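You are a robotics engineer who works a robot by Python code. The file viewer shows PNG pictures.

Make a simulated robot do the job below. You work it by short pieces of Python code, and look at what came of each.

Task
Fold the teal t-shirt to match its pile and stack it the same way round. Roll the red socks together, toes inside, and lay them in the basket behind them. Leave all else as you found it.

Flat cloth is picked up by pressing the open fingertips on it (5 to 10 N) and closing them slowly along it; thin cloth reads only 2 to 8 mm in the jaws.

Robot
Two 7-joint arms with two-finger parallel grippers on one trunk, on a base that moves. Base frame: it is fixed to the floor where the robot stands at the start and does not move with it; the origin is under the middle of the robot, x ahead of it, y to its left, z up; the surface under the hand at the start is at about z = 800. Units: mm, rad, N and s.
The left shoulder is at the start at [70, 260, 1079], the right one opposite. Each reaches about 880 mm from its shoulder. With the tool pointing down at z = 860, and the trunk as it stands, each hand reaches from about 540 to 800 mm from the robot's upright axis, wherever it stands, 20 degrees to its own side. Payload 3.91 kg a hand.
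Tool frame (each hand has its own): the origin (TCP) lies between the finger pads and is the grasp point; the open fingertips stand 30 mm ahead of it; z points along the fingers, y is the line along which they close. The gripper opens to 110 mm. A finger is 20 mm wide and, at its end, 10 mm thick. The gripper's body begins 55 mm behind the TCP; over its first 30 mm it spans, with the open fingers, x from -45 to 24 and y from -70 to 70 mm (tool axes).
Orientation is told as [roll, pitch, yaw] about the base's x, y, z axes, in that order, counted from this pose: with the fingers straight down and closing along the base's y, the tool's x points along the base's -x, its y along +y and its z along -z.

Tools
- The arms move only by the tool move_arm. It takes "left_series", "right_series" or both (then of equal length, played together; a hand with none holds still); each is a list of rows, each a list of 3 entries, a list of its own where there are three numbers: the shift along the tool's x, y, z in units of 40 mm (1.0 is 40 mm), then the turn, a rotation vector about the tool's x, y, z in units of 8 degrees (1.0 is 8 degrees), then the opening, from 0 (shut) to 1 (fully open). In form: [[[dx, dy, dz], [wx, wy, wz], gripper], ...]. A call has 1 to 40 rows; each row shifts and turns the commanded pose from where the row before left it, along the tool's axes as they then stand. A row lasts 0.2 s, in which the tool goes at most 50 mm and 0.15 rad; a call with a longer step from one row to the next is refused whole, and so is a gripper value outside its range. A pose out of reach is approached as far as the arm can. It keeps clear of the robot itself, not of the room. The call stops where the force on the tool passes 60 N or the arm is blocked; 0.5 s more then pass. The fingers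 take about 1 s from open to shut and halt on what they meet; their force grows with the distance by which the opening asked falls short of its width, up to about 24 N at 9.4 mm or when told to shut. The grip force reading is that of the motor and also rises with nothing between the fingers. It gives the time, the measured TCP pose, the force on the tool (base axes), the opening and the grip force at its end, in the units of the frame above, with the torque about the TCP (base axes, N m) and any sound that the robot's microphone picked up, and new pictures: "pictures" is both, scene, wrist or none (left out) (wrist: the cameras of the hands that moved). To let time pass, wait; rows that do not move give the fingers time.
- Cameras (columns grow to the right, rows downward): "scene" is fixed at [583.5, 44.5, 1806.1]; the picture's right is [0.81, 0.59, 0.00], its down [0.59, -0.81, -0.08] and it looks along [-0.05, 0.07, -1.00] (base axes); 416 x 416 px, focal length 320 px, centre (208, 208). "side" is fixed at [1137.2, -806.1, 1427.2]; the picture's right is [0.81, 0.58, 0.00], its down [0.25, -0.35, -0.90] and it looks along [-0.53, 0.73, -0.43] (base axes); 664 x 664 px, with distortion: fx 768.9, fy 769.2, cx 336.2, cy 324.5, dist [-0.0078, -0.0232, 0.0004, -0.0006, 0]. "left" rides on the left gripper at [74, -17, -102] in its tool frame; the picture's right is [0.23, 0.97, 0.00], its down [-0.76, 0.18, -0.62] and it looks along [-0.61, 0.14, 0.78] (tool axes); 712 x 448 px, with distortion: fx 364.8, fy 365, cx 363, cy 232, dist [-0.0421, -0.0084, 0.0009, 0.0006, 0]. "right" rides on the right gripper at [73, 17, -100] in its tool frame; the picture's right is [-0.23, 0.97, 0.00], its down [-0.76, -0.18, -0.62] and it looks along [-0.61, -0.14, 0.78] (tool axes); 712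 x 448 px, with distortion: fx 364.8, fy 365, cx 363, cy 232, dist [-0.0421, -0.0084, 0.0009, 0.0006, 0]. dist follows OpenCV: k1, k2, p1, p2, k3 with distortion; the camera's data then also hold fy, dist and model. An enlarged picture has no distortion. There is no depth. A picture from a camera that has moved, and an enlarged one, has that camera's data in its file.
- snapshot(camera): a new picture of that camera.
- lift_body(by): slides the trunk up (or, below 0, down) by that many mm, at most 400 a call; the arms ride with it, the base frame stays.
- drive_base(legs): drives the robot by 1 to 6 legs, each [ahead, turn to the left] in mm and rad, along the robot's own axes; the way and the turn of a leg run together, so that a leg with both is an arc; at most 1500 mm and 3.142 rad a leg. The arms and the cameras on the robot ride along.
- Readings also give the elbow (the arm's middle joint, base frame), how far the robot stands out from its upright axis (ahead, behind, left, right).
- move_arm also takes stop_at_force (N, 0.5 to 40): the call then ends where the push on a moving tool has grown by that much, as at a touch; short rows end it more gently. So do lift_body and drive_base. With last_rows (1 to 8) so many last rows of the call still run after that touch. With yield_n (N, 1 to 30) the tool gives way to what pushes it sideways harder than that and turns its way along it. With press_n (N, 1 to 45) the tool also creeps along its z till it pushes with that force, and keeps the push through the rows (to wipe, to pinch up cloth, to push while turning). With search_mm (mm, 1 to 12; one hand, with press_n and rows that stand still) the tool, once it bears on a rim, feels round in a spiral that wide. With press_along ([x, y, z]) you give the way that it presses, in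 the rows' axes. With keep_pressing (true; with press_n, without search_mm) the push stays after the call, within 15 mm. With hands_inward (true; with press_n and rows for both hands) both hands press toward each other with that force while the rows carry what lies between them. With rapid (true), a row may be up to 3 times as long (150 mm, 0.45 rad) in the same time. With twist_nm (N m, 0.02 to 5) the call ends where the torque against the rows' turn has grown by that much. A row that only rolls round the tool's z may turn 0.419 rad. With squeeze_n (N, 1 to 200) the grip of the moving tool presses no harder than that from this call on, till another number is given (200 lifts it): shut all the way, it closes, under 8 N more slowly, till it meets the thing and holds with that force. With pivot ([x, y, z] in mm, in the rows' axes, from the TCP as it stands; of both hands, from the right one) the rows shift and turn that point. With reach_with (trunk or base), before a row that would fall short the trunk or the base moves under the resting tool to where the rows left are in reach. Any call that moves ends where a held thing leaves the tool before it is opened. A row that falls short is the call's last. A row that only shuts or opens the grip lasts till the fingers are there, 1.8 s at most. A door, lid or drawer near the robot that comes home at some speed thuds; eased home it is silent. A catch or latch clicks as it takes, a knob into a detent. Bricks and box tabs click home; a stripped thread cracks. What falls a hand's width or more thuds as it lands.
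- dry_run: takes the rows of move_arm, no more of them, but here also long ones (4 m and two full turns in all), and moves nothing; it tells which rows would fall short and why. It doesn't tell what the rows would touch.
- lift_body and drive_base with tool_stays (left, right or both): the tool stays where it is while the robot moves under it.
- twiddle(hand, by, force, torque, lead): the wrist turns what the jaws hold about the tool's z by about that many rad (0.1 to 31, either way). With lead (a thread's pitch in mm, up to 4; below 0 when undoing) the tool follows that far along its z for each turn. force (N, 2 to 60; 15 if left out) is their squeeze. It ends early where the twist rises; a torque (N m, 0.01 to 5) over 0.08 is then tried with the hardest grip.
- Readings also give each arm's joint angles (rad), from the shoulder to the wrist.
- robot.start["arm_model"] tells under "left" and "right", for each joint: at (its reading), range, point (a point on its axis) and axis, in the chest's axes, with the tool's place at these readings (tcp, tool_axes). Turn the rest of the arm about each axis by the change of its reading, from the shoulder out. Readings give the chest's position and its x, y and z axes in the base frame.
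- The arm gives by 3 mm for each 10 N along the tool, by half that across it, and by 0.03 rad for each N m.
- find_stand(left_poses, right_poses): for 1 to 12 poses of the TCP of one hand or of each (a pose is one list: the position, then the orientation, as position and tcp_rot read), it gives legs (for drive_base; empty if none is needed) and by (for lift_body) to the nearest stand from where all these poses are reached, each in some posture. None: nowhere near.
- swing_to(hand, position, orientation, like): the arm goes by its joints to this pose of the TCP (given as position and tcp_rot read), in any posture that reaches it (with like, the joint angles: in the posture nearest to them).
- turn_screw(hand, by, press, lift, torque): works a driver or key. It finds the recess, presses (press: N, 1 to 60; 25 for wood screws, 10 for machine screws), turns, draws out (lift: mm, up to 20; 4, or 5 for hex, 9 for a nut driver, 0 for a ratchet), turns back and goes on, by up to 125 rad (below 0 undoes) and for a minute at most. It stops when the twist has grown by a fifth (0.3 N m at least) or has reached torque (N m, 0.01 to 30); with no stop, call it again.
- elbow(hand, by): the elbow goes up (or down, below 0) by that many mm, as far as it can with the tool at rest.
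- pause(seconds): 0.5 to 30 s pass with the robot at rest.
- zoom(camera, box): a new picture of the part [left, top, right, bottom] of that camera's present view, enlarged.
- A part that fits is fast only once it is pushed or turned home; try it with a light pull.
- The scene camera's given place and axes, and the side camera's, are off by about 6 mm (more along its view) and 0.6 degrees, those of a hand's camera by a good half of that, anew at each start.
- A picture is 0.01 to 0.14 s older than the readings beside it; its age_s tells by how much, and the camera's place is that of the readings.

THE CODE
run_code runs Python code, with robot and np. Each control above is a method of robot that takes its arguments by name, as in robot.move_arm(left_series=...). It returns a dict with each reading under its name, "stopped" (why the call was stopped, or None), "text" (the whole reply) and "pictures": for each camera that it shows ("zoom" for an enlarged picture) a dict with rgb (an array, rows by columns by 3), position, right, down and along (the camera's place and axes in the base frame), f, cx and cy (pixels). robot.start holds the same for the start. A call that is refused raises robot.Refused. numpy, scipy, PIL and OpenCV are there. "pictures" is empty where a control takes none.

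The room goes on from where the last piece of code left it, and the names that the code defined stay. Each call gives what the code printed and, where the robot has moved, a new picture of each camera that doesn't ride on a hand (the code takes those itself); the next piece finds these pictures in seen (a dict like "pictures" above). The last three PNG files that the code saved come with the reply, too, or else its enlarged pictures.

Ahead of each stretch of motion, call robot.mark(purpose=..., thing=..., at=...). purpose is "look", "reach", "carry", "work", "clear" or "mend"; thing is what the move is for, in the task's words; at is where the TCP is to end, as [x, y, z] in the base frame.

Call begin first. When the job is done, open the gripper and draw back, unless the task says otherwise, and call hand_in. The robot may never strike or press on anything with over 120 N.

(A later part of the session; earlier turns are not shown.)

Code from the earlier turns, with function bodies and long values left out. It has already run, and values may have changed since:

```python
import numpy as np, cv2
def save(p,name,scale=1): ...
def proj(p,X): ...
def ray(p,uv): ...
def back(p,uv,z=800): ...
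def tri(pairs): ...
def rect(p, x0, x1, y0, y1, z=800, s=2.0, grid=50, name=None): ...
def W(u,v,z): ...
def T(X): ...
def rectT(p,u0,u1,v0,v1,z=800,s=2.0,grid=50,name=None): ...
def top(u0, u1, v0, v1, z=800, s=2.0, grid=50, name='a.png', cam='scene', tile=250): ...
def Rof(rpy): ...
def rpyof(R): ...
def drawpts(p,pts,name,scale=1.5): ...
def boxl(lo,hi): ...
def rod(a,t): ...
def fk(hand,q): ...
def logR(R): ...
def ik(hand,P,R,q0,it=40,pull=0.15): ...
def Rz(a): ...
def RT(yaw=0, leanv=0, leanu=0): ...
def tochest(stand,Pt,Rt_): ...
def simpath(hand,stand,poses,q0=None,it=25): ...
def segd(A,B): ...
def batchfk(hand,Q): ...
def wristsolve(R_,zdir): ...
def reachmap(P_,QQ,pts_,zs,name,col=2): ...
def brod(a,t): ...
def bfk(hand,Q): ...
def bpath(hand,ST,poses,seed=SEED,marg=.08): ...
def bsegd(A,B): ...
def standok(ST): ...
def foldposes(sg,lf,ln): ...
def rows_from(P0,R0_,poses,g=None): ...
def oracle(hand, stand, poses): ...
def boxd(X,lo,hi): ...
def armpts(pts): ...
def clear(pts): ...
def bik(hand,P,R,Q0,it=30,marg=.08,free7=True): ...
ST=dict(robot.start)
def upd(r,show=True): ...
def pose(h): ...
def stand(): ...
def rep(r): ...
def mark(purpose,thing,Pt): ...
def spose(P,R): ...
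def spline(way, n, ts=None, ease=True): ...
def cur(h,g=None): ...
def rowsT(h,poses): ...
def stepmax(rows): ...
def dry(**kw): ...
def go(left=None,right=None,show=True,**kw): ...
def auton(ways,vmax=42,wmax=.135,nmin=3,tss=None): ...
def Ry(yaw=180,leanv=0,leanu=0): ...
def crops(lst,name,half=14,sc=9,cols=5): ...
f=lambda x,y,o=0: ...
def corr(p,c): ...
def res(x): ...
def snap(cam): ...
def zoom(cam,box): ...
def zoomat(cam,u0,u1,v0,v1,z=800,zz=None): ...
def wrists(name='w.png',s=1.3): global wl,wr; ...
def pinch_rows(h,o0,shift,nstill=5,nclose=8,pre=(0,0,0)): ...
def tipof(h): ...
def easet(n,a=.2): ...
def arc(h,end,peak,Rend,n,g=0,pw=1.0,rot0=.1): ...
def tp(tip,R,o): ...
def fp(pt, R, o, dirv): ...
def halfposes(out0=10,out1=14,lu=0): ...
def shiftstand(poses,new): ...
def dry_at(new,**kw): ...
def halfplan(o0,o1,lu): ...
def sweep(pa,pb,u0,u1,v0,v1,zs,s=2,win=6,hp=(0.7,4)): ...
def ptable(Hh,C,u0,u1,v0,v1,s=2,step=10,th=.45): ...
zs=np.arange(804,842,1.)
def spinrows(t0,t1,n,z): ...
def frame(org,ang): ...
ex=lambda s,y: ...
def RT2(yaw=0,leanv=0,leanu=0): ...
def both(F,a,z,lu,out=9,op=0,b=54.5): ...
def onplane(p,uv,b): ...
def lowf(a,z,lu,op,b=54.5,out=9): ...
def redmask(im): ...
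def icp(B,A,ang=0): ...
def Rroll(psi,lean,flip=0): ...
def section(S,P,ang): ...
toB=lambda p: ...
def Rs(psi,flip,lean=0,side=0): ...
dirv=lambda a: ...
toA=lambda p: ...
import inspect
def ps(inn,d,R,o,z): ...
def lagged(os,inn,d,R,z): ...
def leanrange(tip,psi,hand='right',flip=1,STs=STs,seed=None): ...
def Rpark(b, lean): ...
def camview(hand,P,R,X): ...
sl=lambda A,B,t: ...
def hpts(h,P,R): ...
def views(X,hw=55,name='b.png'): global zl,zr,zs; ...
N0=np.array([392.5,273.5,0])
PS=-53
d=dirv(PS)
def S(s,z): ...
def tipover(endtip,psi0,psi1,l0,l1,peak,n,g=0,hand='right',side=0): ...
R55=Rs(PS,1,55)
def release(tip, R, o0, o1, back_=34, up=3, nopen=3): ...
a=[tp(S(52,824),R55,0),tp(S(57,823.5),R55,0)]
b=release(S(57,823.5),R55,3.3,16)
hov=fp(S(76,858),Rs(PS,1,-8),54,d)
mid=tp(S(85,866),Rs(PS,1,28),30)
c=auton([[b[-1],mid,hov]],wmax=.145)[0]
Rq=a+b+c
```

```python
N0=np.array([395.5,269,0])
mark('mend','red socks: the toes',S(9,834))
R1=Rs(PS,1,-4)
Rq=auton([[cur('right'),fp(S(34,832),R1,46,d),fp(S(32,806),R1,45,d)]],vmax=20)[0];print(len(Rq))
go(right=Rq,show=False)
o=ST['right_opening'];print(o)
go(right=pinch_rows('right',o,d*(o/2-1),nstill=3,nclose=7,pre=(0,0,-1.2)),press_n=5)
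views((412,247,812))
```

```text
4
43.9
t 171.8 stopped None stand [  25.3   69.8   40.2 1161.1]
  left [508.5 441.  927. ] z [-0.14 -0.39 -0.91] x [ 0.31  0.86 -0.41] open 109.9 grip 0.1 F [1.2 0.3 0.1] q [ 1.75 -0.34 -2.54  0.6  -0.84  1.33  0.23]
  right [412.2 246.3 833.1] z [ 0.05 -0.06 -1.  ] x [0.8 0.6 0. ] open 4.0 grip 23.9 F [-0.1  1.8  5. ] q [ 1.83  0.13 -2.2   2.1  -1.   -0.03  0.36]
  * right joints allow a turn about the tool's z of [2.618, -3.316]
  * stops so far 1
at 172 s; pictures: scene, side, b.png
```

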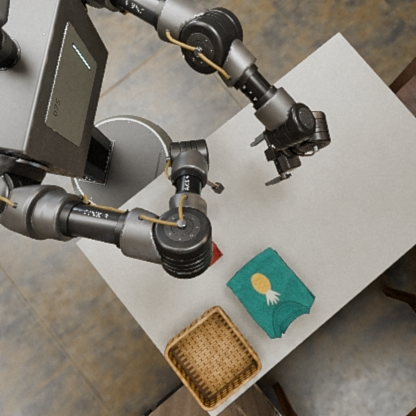

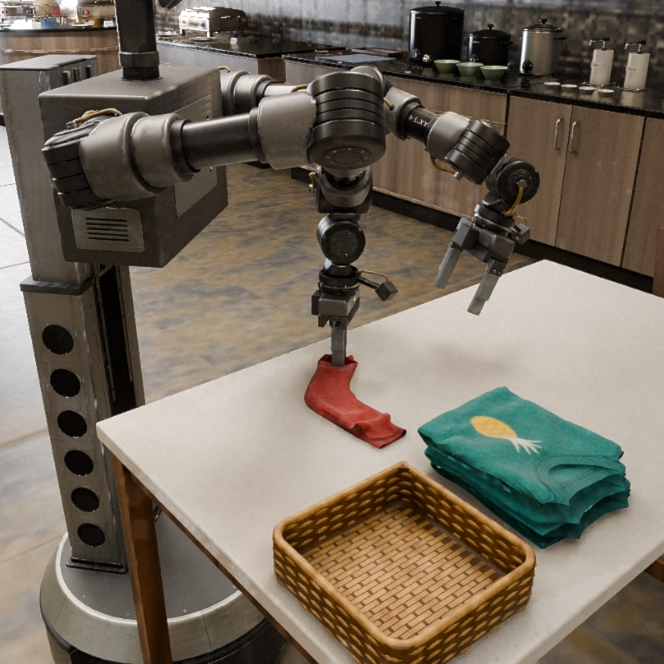

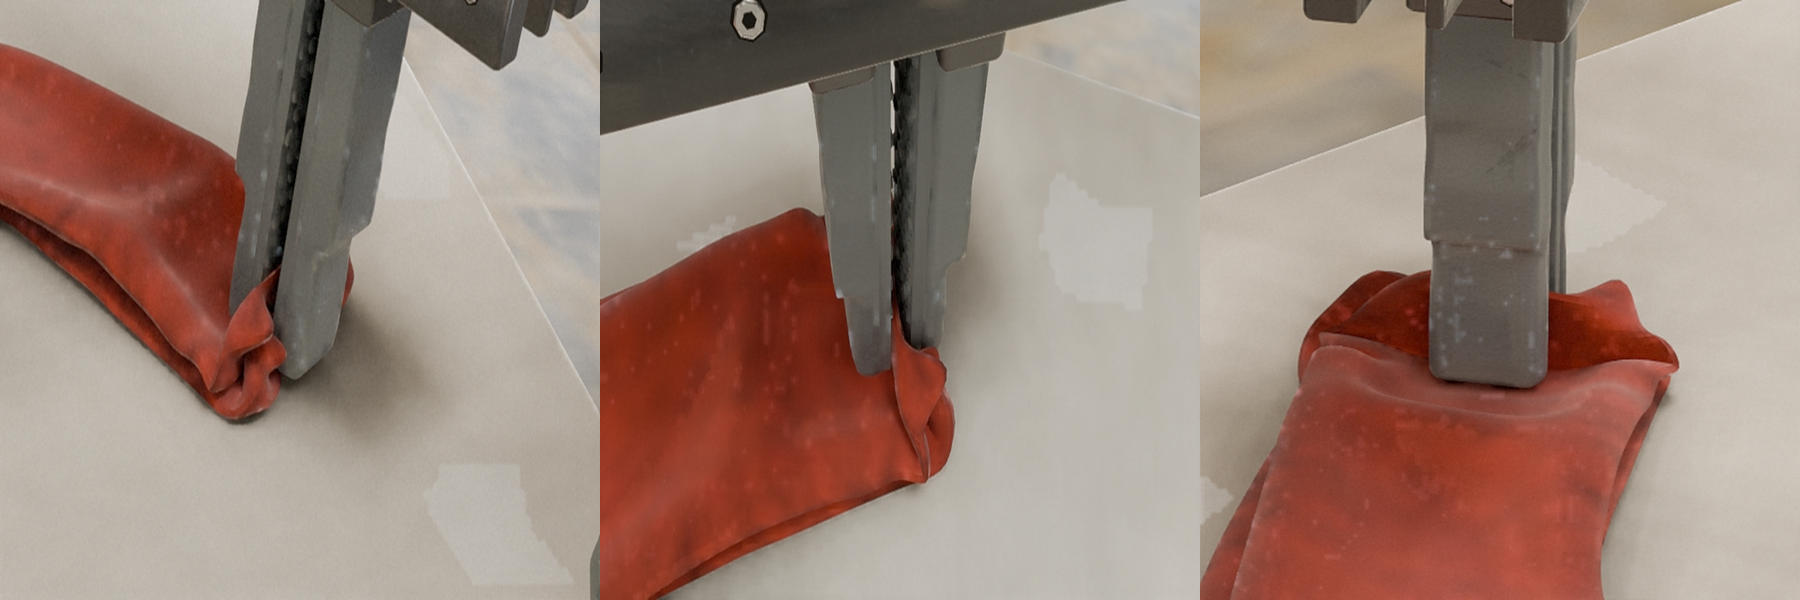

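```python
def prof(Rq,org=None,dd=None):
    org=N0 if org is None else org;dd=d if dd is None else dd
    return [np.round([(p[0]+30*p[1][:,2]-org)[:2]@dd[:2],(p[0]+30*p[1][:,2])[2]]).astype(int).tolist() for p in Rq]
Rq=tipover(S(90,824),PS,PS,-4,55,846,12)
print(prof(Rq),stepmax(rowsT('right',Rq)))
if 'every row' in dry(right=Rq)['text']:
    mark('work','red socks: roll from the toes',Rq[-1][0])
    go(right=Rq);views((445,204,815))
```

```text
[[31, 811], [33, 824], [37, 834], [44, 840], [52, 844], [60, 845], [69, 844], [77, 841], [83, 837], [88, 832], [90, 826], [90, 824]] (np.float64(13.7), np.float64(0.097))
dry: every row is in reach
t 174.6 stopped None stand [  25.3   69.8   40.2 1160. ]
  left [509.1 441.2 926.7] z [-0.14 -0.39 -0.91] x [ 0.31  0.86 -0.41] open 109.9 grip 0.0 F [ 1.   0.1 -0.3] q [ 1.75 -0.34 -2.54  0.6  -0.84  1.34  0.23]
  right [465.3 176.4 840. ] z [-0.49  0.65 -0.58] x [ 0.8  0.6 -0. ] open 4.0 grip 23.8 F [ 0.1 -0.2  0. ] q [ 1.49  1.08 -2.15  2.11 -0.23  0.23 -0.63]
  * right joints allow a turn about the tool's z of [3.665, -2.269]
  * stops so far 1
at 175 s; pictures: scene, side, b.png
```

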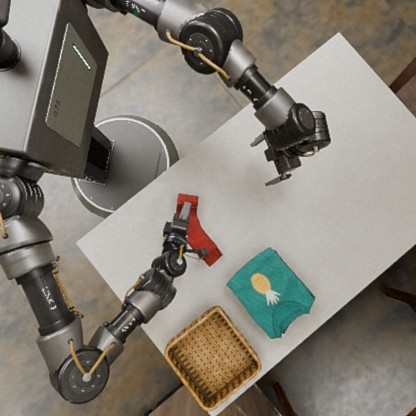

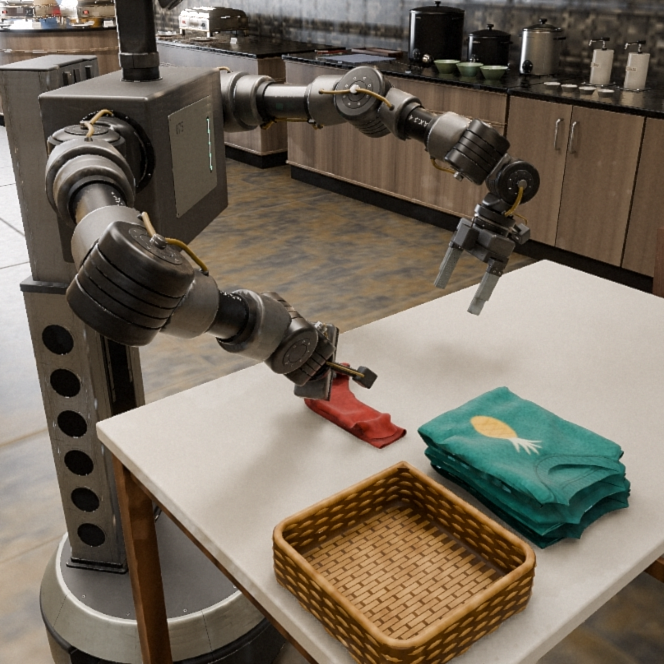

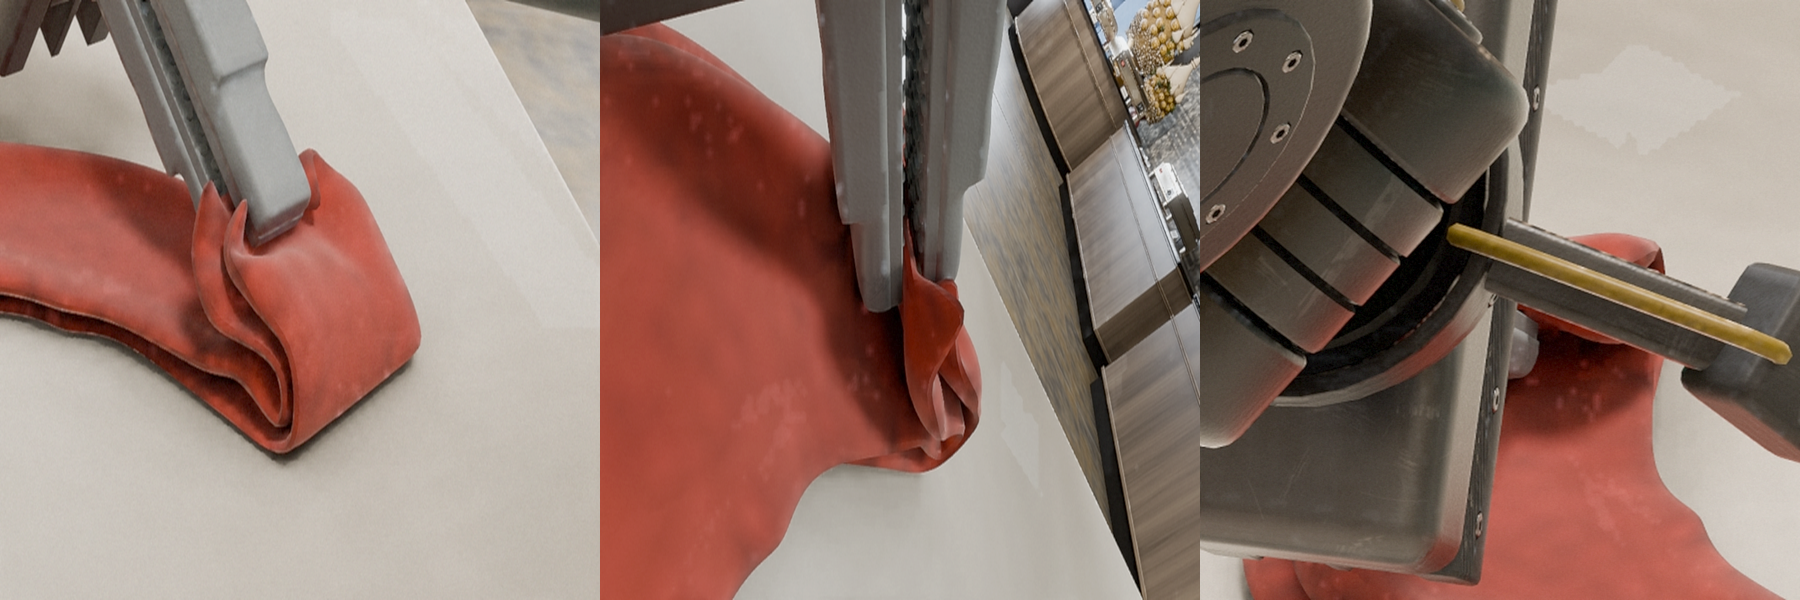

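```python
def fo(pt,psi,lean,o,side=0): return fp(pt,Rs(psi,1,lean,side),o,-dirv(psi))   # by the rear finger's inner corner
def fi(pt,psi,lean,o,side=0): return fp(pt,Rs(psi,1,lean,side),o,dirv(psi))    # by the front finger's inner corner
Rq=[fo(S(s,z),PS,l,o) for s,z,l,o in [(89,826,54,12),(90,827,50,12),(93,827,44,15),(96,826.5,37,20),(99,826,30,26),(101,825,24,32),(102,824.5,20,35)]]
print(stepmax(rowsT('right',Rq)))
mark('work','red socks: roll from the toes',Rq[-1][0])
go(right=Rq);views((450,197,815))
```

```text
(np.float64(3.4), np.float64(0.122))
t 176.5 stopped None stand [  25.2   69.8   40.2 1160.1]
  left [508.8 441.3 926.9] z [-0.14 -0.39 -0.91] x [ 0.31  0.86 -0.41] open 109.9 grip 0.1 F [1.  0.1 0. ] q [ 1.75 -0.34 -2.54  0.6  -0.84  1.34  0.23]
  right [472.5 166.4 846.8] z [-0.21  0.28 -0.94] x [0.8 0.6 0. ] open 34.6 grip 0.1 F [ 0.2  0.3 -0.1] q [ 1.77  0.81 -2.16  2.26 -0.78 -0.11 -0.19]
  * right joints allow a turn about the tool's z of [3.142, -2.793]
  * stops so far 1
at 177 s; pictures: scene, side, b.png
```

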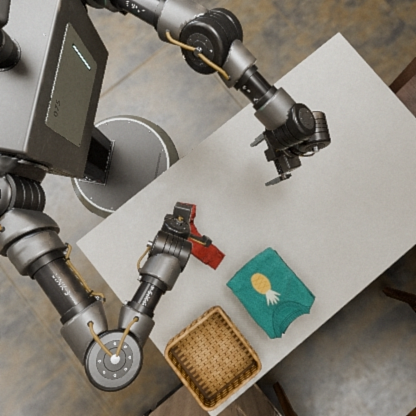

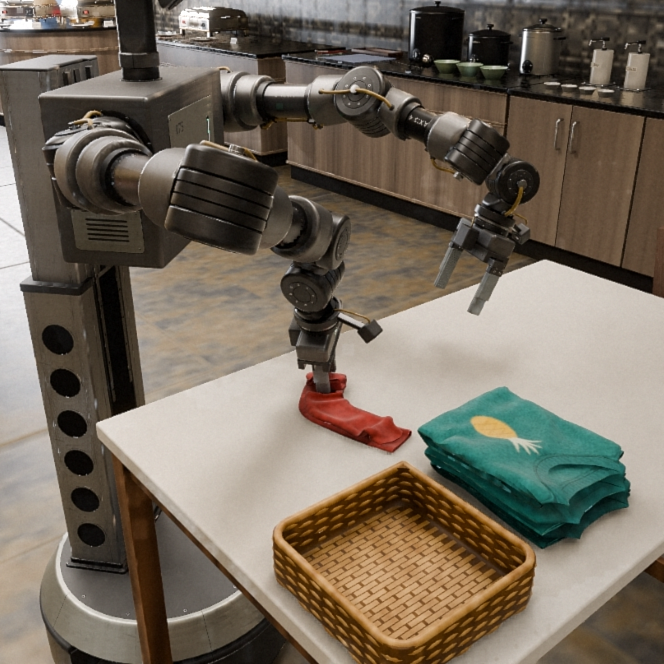

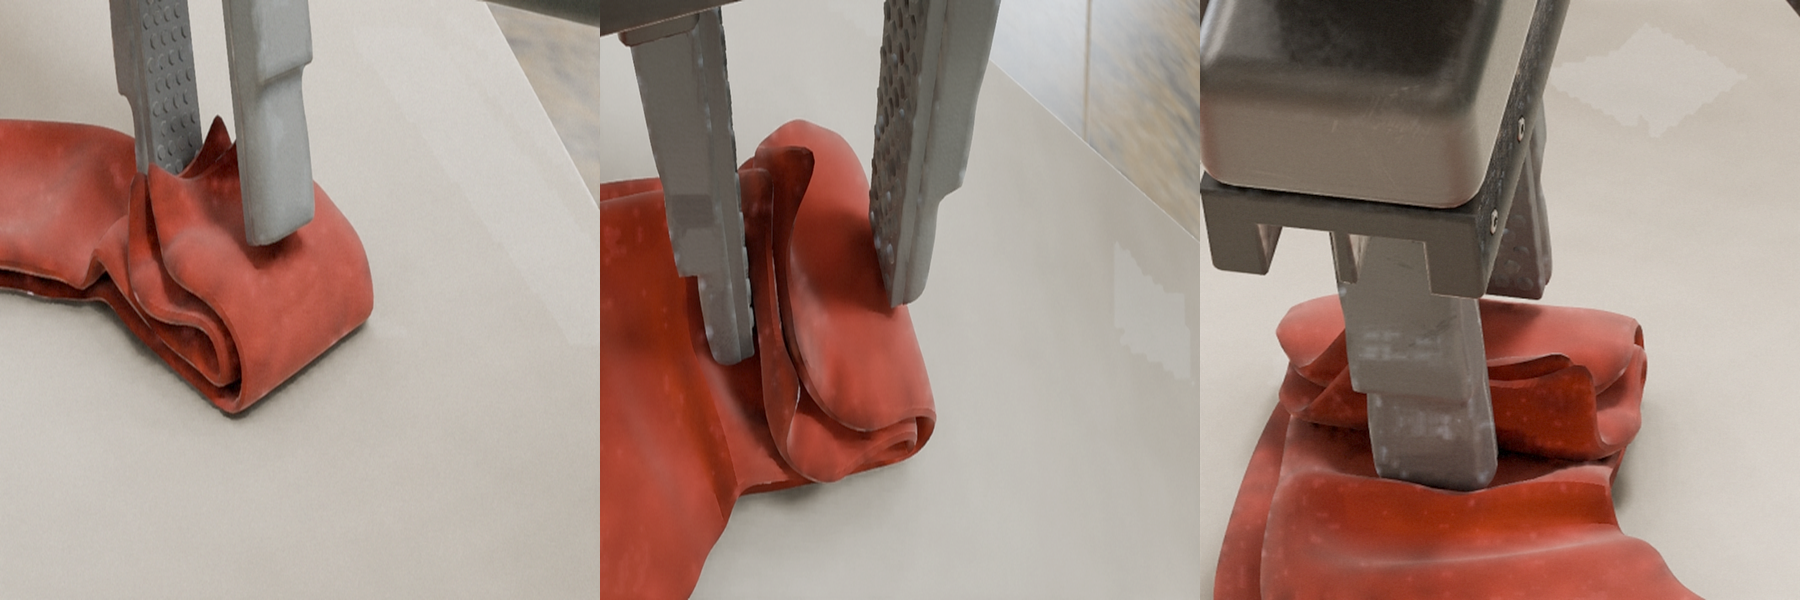

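```python
views((458,187,818),32,'b.png');views((490,170,810),130,'a.png');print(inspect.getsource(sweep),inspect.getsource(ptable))
```

```text
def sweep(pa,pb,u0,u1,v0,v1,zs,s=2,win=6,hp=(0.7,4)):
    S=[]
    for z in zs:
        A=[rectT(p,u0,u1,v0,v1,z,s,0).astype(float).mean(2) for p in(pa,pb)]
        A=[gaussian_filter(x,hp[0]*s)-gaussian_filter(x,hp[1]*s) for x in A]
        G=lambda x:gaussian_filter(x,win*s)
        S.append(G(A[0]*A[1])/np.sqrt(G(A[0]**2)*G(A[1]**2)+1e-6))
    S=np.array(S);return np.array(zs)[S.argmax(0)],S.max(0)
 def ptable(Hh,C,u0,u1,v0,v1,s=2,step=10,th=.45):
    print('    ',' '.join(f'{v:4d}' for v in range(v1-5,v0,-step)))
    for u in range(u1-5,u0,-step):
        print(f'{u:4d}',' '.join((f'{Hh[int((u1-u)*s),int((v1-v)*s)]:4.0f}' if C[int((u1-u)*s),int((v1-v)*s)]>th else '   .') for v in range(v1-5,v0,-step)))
at 177 s; pictures: b.png, a.png
```

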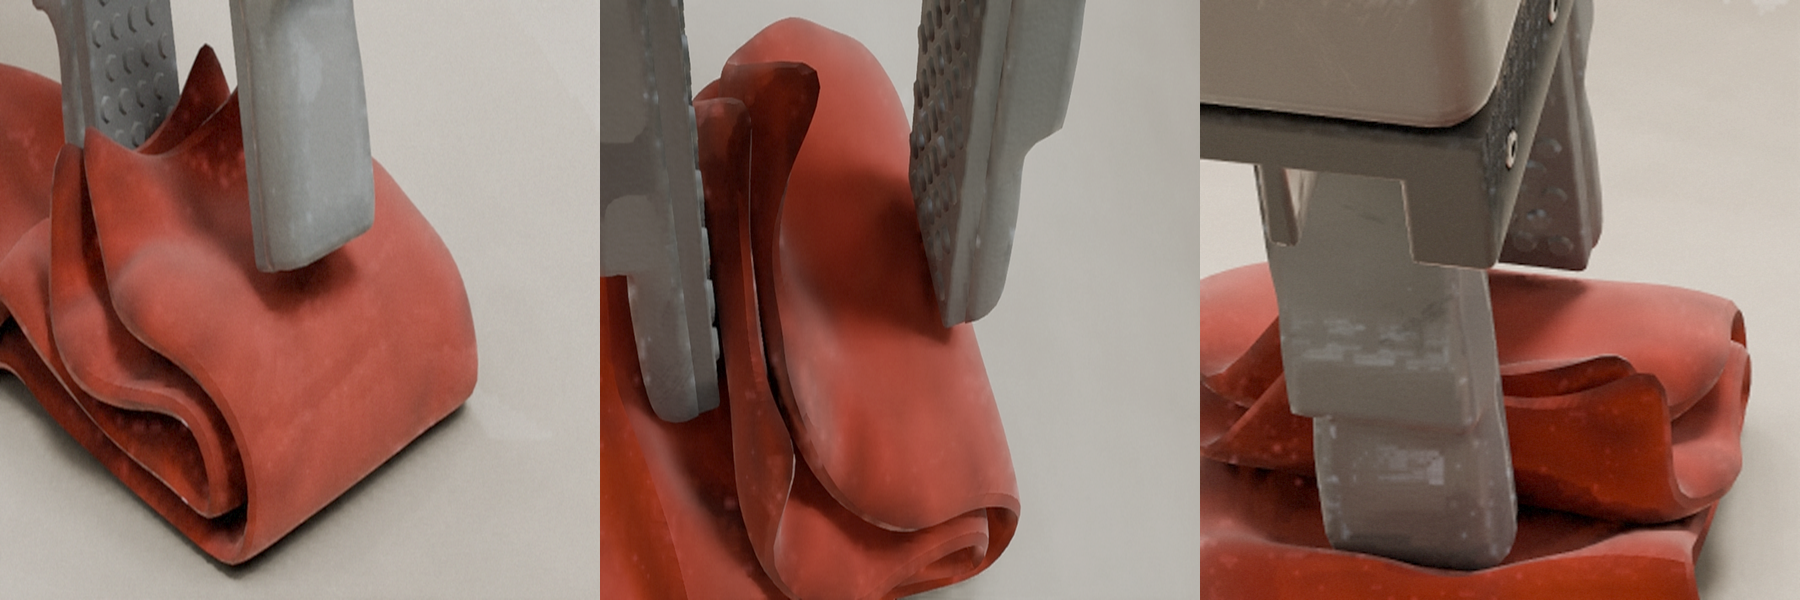

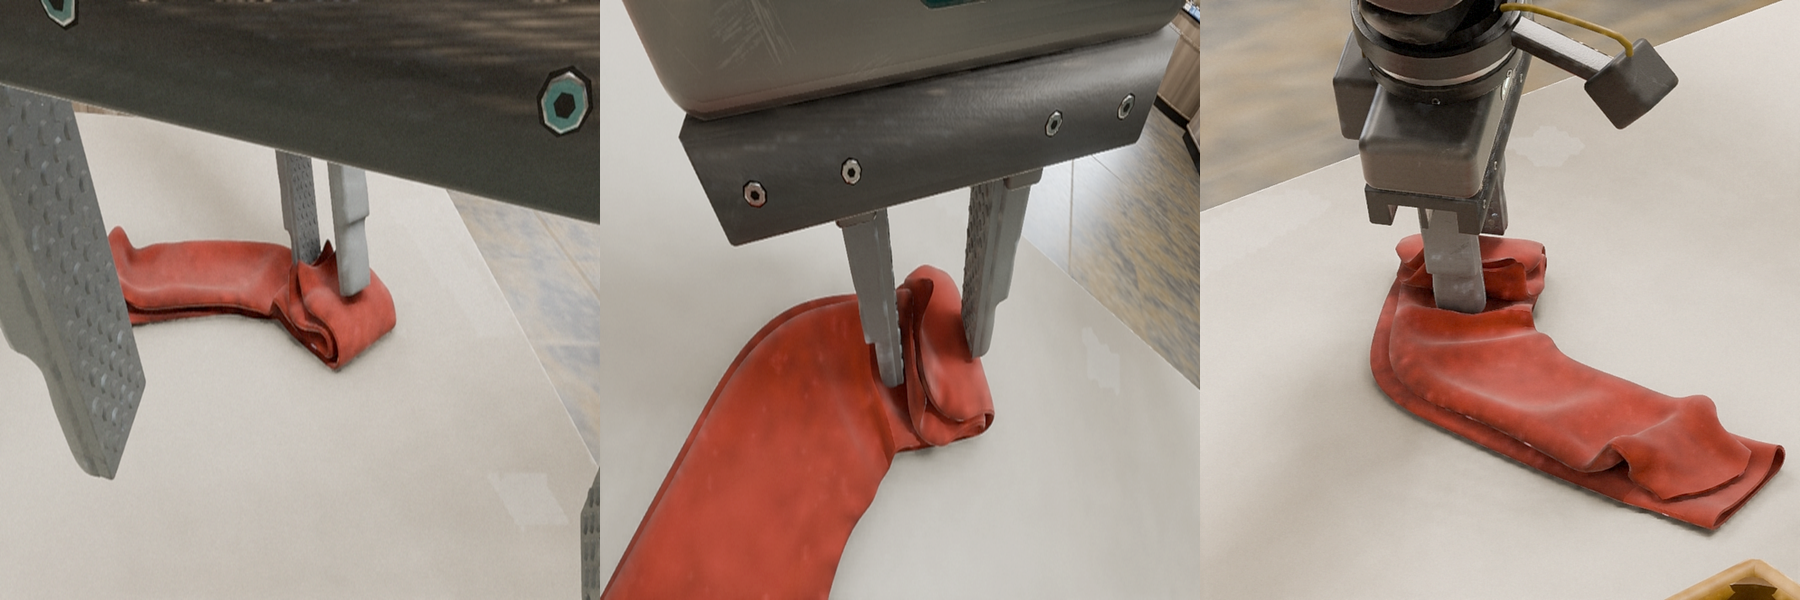

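```python
views((458,187,818),32,'b.png')
def vp(x,y):
    k=int(x//600);p=(zl,zr,zs)[k];x=x-600*k
    if k<2: x,y=600-x,600-y
    h,w=p['rgb'].shape[:2];return p,(x*w/600,y*h/600)
def vtri(*pts):
    X,e=tri([vp(*q) for q in pts]);return np.round(T(X),1),np.round(e,1)
def vback(q,z): p,uv=vp(*q);return np.round(T(back(p,uv,z)),1)
def sl_(X,org=None,dd=None):
    org=N0 if org is None else org;dd=d if dd is None else dd
    r=np.array(X)-org;return np.round([r[:2]@dd[:2],r[0]*-dd[1]+r[1]*dd[0],X[2]],1)
for nm,pts in [('fold near corner',[(252,500),(1018,515),(1750,365)]),('A toe tip left',[(88,130),(1620,358)]),('B tip far',[(207,45),(815,68)])]:
    X,e=vtri(*pts);print(nm,X,e,sl_(X))
for q in [(245,562),(475,392)]: X=vback(q,803);print(X,sl_(X))
wr=snap('right');rectT(wr,400,560,90,270,812,4,20,'a.png')
```

```text
fold near corner [467.1 214.9 807.9] [1.1 3.5 3. ] [ 86.3  24.6 807.9]
A toe tip left [492.4 174.6 830.8] [0.3 0.3] [133.7  20.6 830.8]
B tip far [468.7 164.7 840.9] [4.7 4.7] [127.4  -4.3 840.9]
[469.3 218.2 803. ] [ 85.   28.4 803. ]
[422.8 178.8 803. ] [ 88.5 -32.5 803. ]
at 177 s; pictures: b.png, a.png
```

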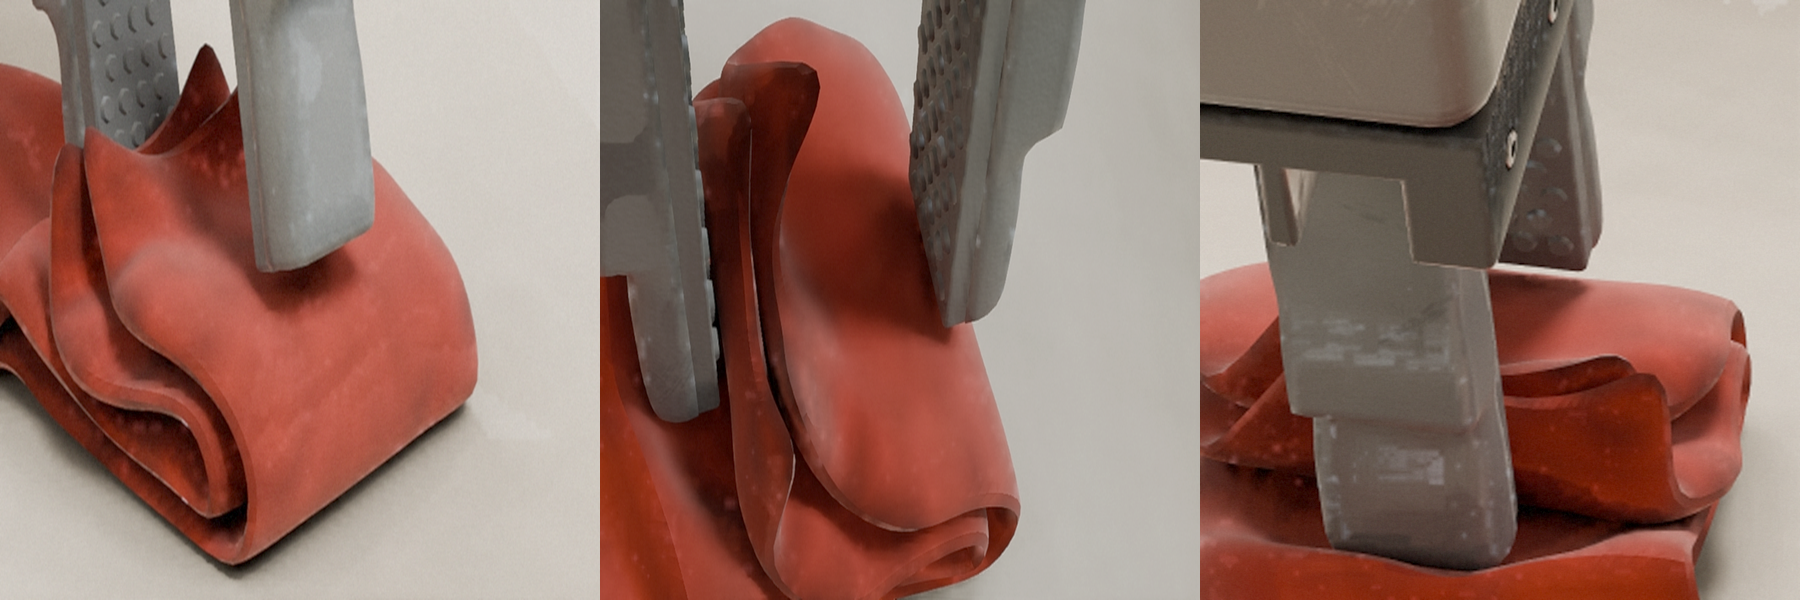

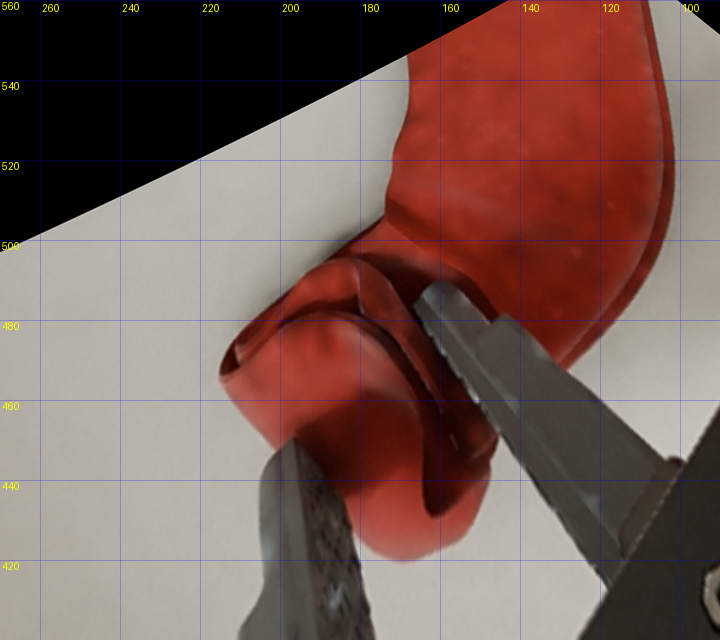

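```python
seq=[(135,821,14,43,-53),(133,835,8,51,-52),(123,840,3,57,-50),(113,833,-1,58,-48),(112,824,-4,58,-47),(118,819,-6,58,-46),(125,815.5,-7,58,-46),(130,812.5,-7,58,-46),(131,811.3,-7,58,-46)]
Rq=[fi(S(s,z),ps,l,o) for s,z,l,o,ps in seq]
print(stepmax(rowsT('right',Rq)))
mark('reach','red socks: the folded toe end',Rq[-1][0])
go(right=Rq);views((464,180,815),45)
```

```text
(np.float64(16.1), np.float64(0.109))
t 178.9 stopped None stand [  25.3   69.8   40.2 1162.6]
  left [508.8 441.  926.8] z [-0.14 -0.39 -0.91] x [ 0.31  0.86 -0.41] open 109.9 grip 0.1 F [ 1. -0.  0.] q [ 1.75 -0.34 -2.54  0.6  -0.84  1.33  0.23]
  right [451.7 187.2 837.5] z [ 0.09 -0.09 -0.99] x [ 0.72  0.7  -0.  ] open 56.8 grip 0.0 F [0.2 0.6 0.3] q [ 1.82  0.28 -2.22  2.21 -1.09 -0.1   0.18]
  * right joints allow a turn about the tool's z of [2.793, -3.142]
  * stops so far 1
at 179 s; pictures: scene, side, b.png
```

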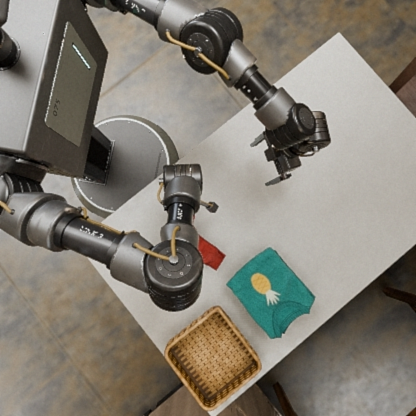

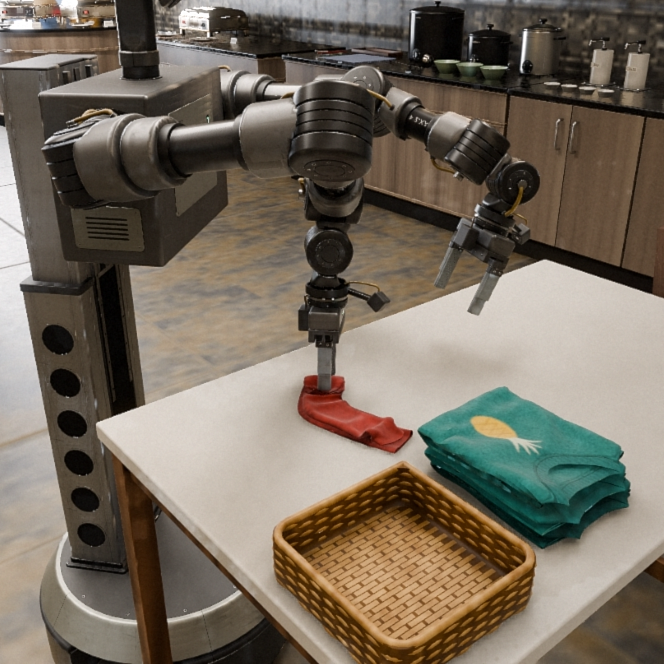

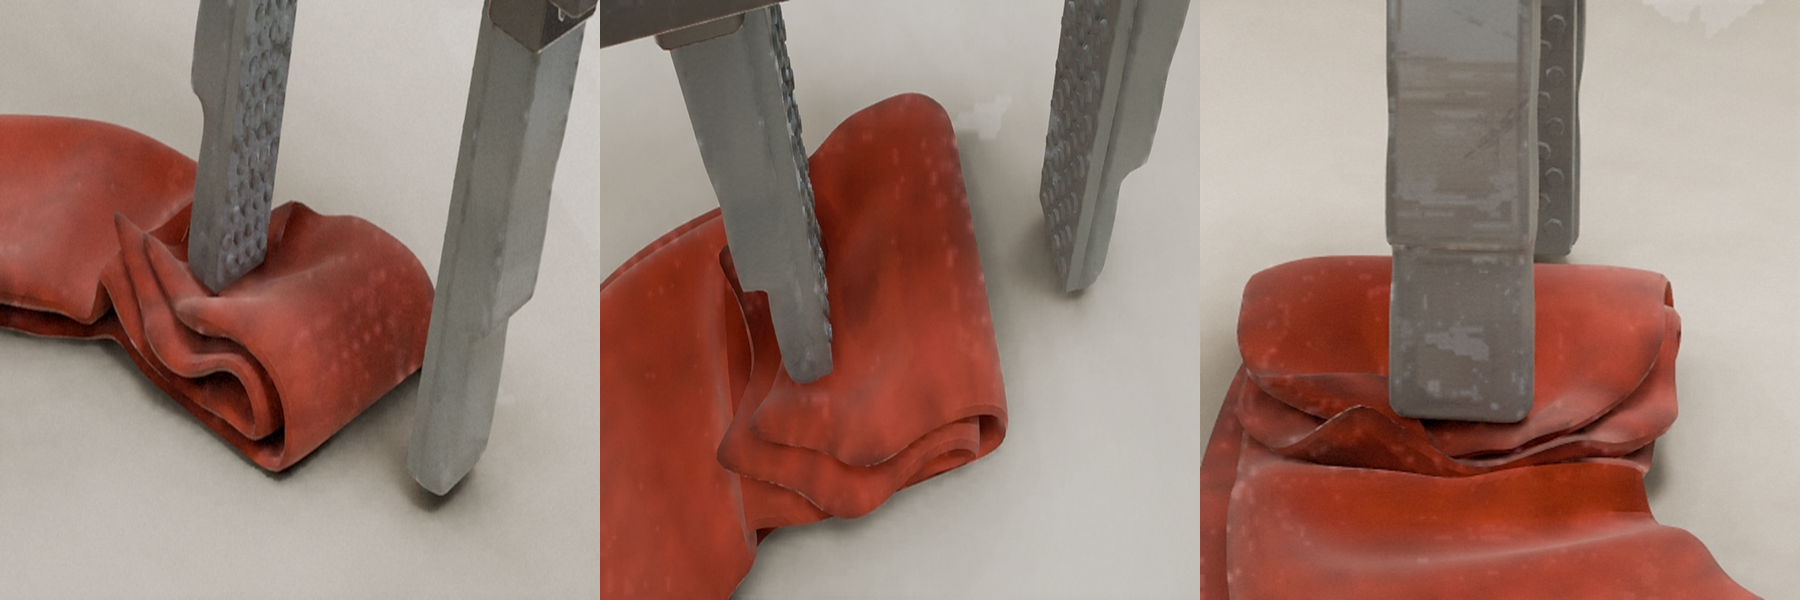

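```python
def closeto(o1,nstill=2,n=5,pre=-1.2,tail=2):
    P,R=pose('right');o0=ST['right_opening'];y=R[:,1]*np.sign(R[:2,1]@DD[:2]);P=P+[0,0,pre]
    out=[(P,R,o0/110)]*nstill
    for i in range(1,n+1):
        o=o0+(o1-o0)*i/n;out.append((P+y*(o0-o)/2,R,o/110))
    return out+[out[-1]]*tail
DD=dirv(-46)
mark('work','red socks: roll from the toes',S(124,838))
go(right=closeto(29,3,5,tail=1),press_n=4);views((466,176,818),45)
```

```text
t 180.9 stopped None stand [  25.3   69.8   40.2 1162.6]
  left [508.5 440.9 927. ] z [-0.14 -0.39 -0.91] x [ 0.31  0.86 -0.41] open 109.9 grip 0.1 F [ 1.2 -0.1  0. ] q [ 1.75 -0.34 -2.54  0.6  -0.84  1.33  0.23]
  right [461.1 177.5 836.1] z [ 0.08 -0.09 -0.99] x [ 0.72  0.7  -0.  ] open 29.0 grip 0.1 F [-0.1  1.2  3. ] q [ 1.82  0.33 -2.23  2.22 -1.09 -0.11  0.14]
  * right joints allow a turn about the tool's z of [2.793, -3.142]
  * stops so far 1
at 181 s; pictures: scene, side, b.png
```

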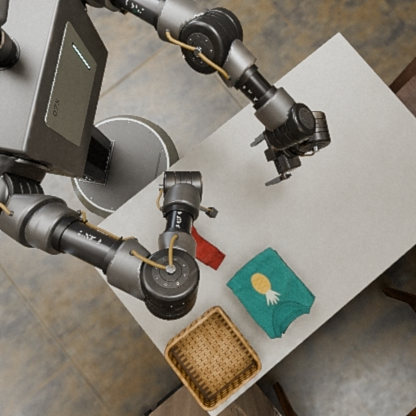

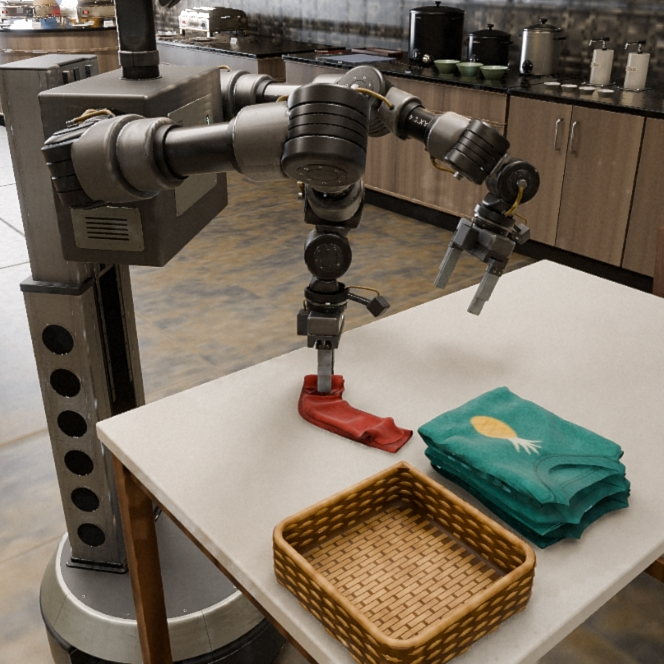

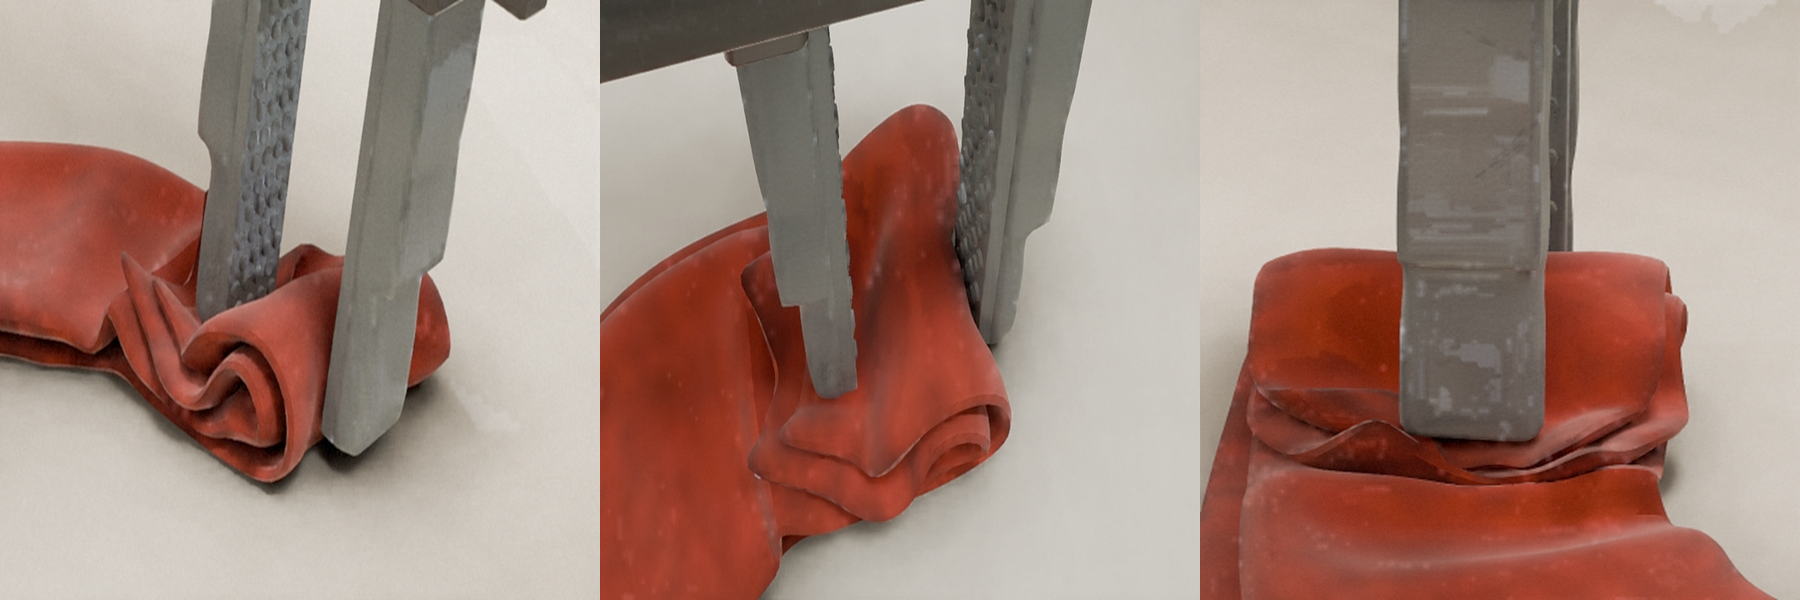

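```python
Rq=closeto(9,1,4,pre=-.5,tail=0);Rq+=[(Rq[-1][0],Rq[-1][1],0)]*3
go(right=Rq,press_n=3);views((470,171,818),45)
```

```text
t 182.9 stopped None stand [  25.2   69.8   40.2 1162.6]
  left [508.6 440.9 927. ] z [-0.14 -0.39 -0.91] x [ 0.31  0.86 -0.41] open 109.9 grip 0.0 F [ 1.1 -0.   0. ] q [ 1.75 -0.34 -2.54  0.6  -0.84  1.33  0.23]
  right [467.6 170.6 837.2] z [ 0.08 -0.09 -0.99] x [ 0.72  0.7  -0.  ] open 6.6 grip 17.6 F [-0.1  0.8  3.3] q [ 1.83  0.35 -2.23  2.22 -1.09 -0.11  0.12]
  * right joints allow a turn about the tool's z of [2.793, -3.142]
  * stops so far 1
at 183 s; pictures: scene, side, b.png
```

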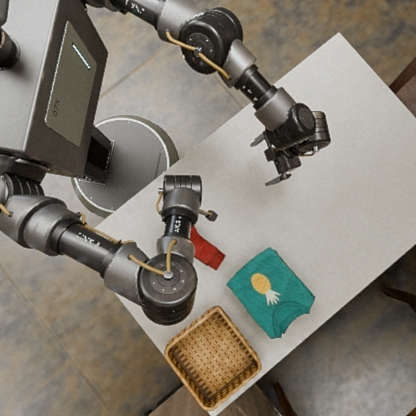

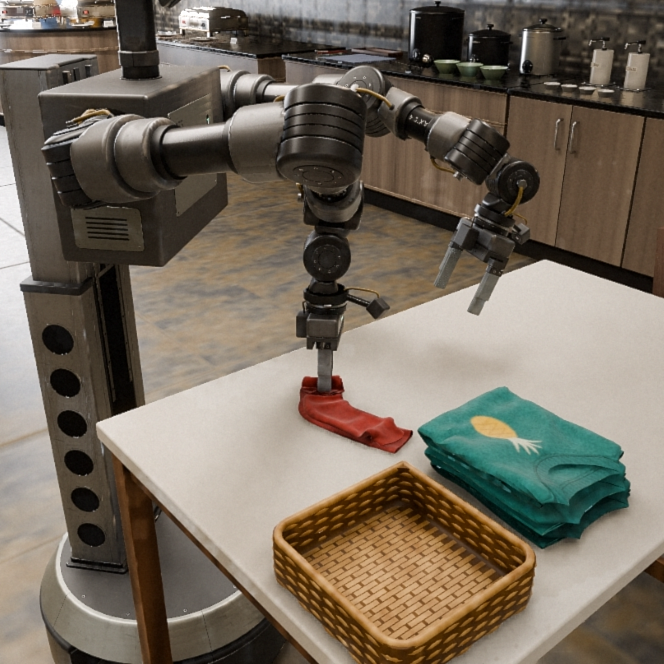

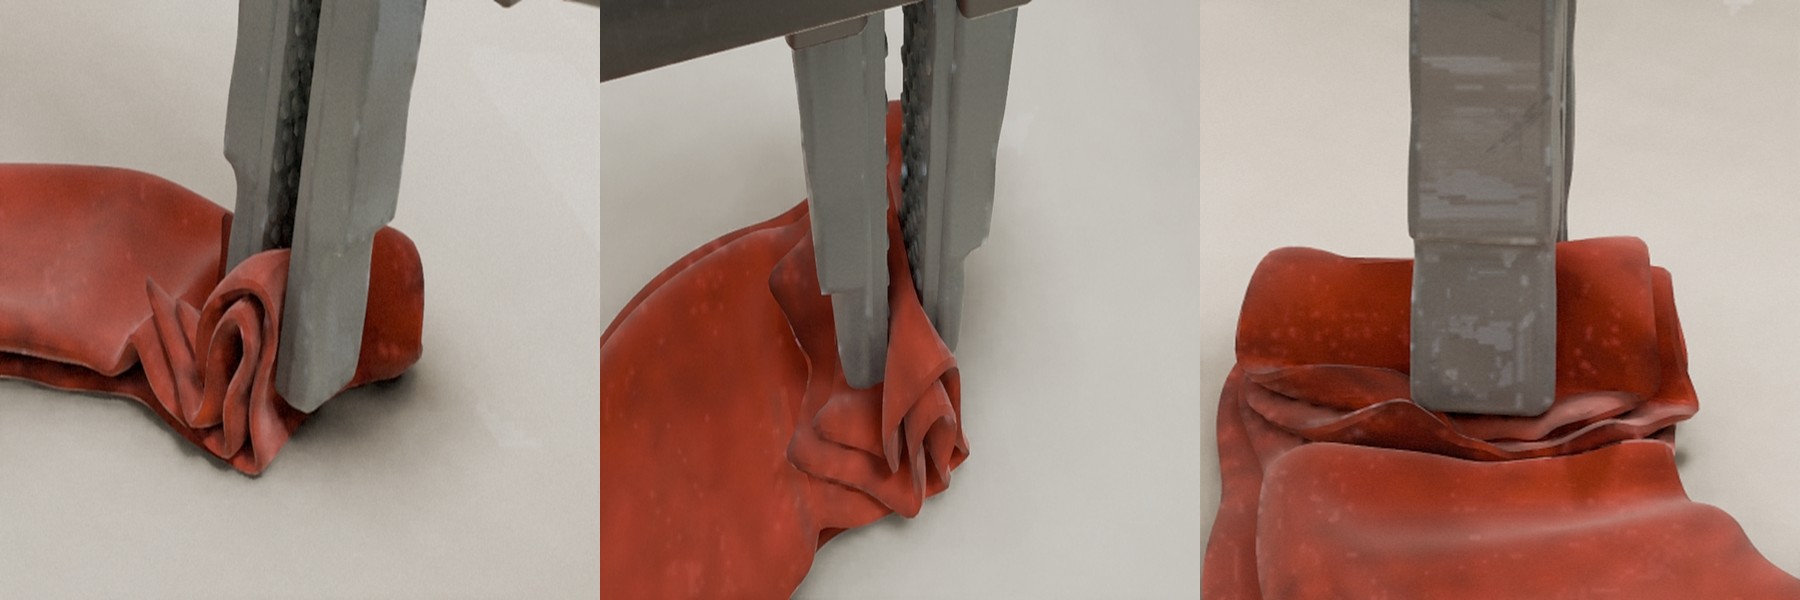

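```python
print(np.round(tipof('right'),1))
Rq=tipover((502,145,827),-46,-21,-7,55,841,11)
print(prof(Rq),stepmax(rowsT('right',Rq)))
if 'every row' in dry(right=Rq)['text']:
    mark('work','red socks: roll from the toes',Rq[-1][0])
    go(right=Rq);views((500,146,820),50)
```

```text
[470.1 167.8 807.4]
[[126, 814], [128, 825], [131, 833], [136, 837], [141, 840], [147, 840], [153, 839], [158, 836], [161, 833], [163, 829], [163, 827]] (np.float64(12.0), np.float64(0.118))
dry: every row is in reach
t 185.5 stopped None stand [  25.2   69.8   40.2 1161. ]
  left [508.9 441.  926.9] z [-0.14 -0.39 -0.91] x [ 0.31  0.86 -0.41] open 109.9 grip 0.1 F [ 1.1  0.3 -0.2] q [ 1.75 -0.34 -2.54  0.6  -0.84  1.33  0.23]
  right [525.4 135.9 843.4] z [-0.76  0.3  -0.58] x [0.36 0.93 0.  ] open 6.6 grip 17.4 F [-0.   0.1  0. ] q [ 1.6   0.93 -2.15  1.7  -0.7   0.86 -1.18]
  * right joints allow a turn about the tool's z of [4.363, -1.92]
  * stops so far 1
at 186 s; pictures: scene, side, b.png
```

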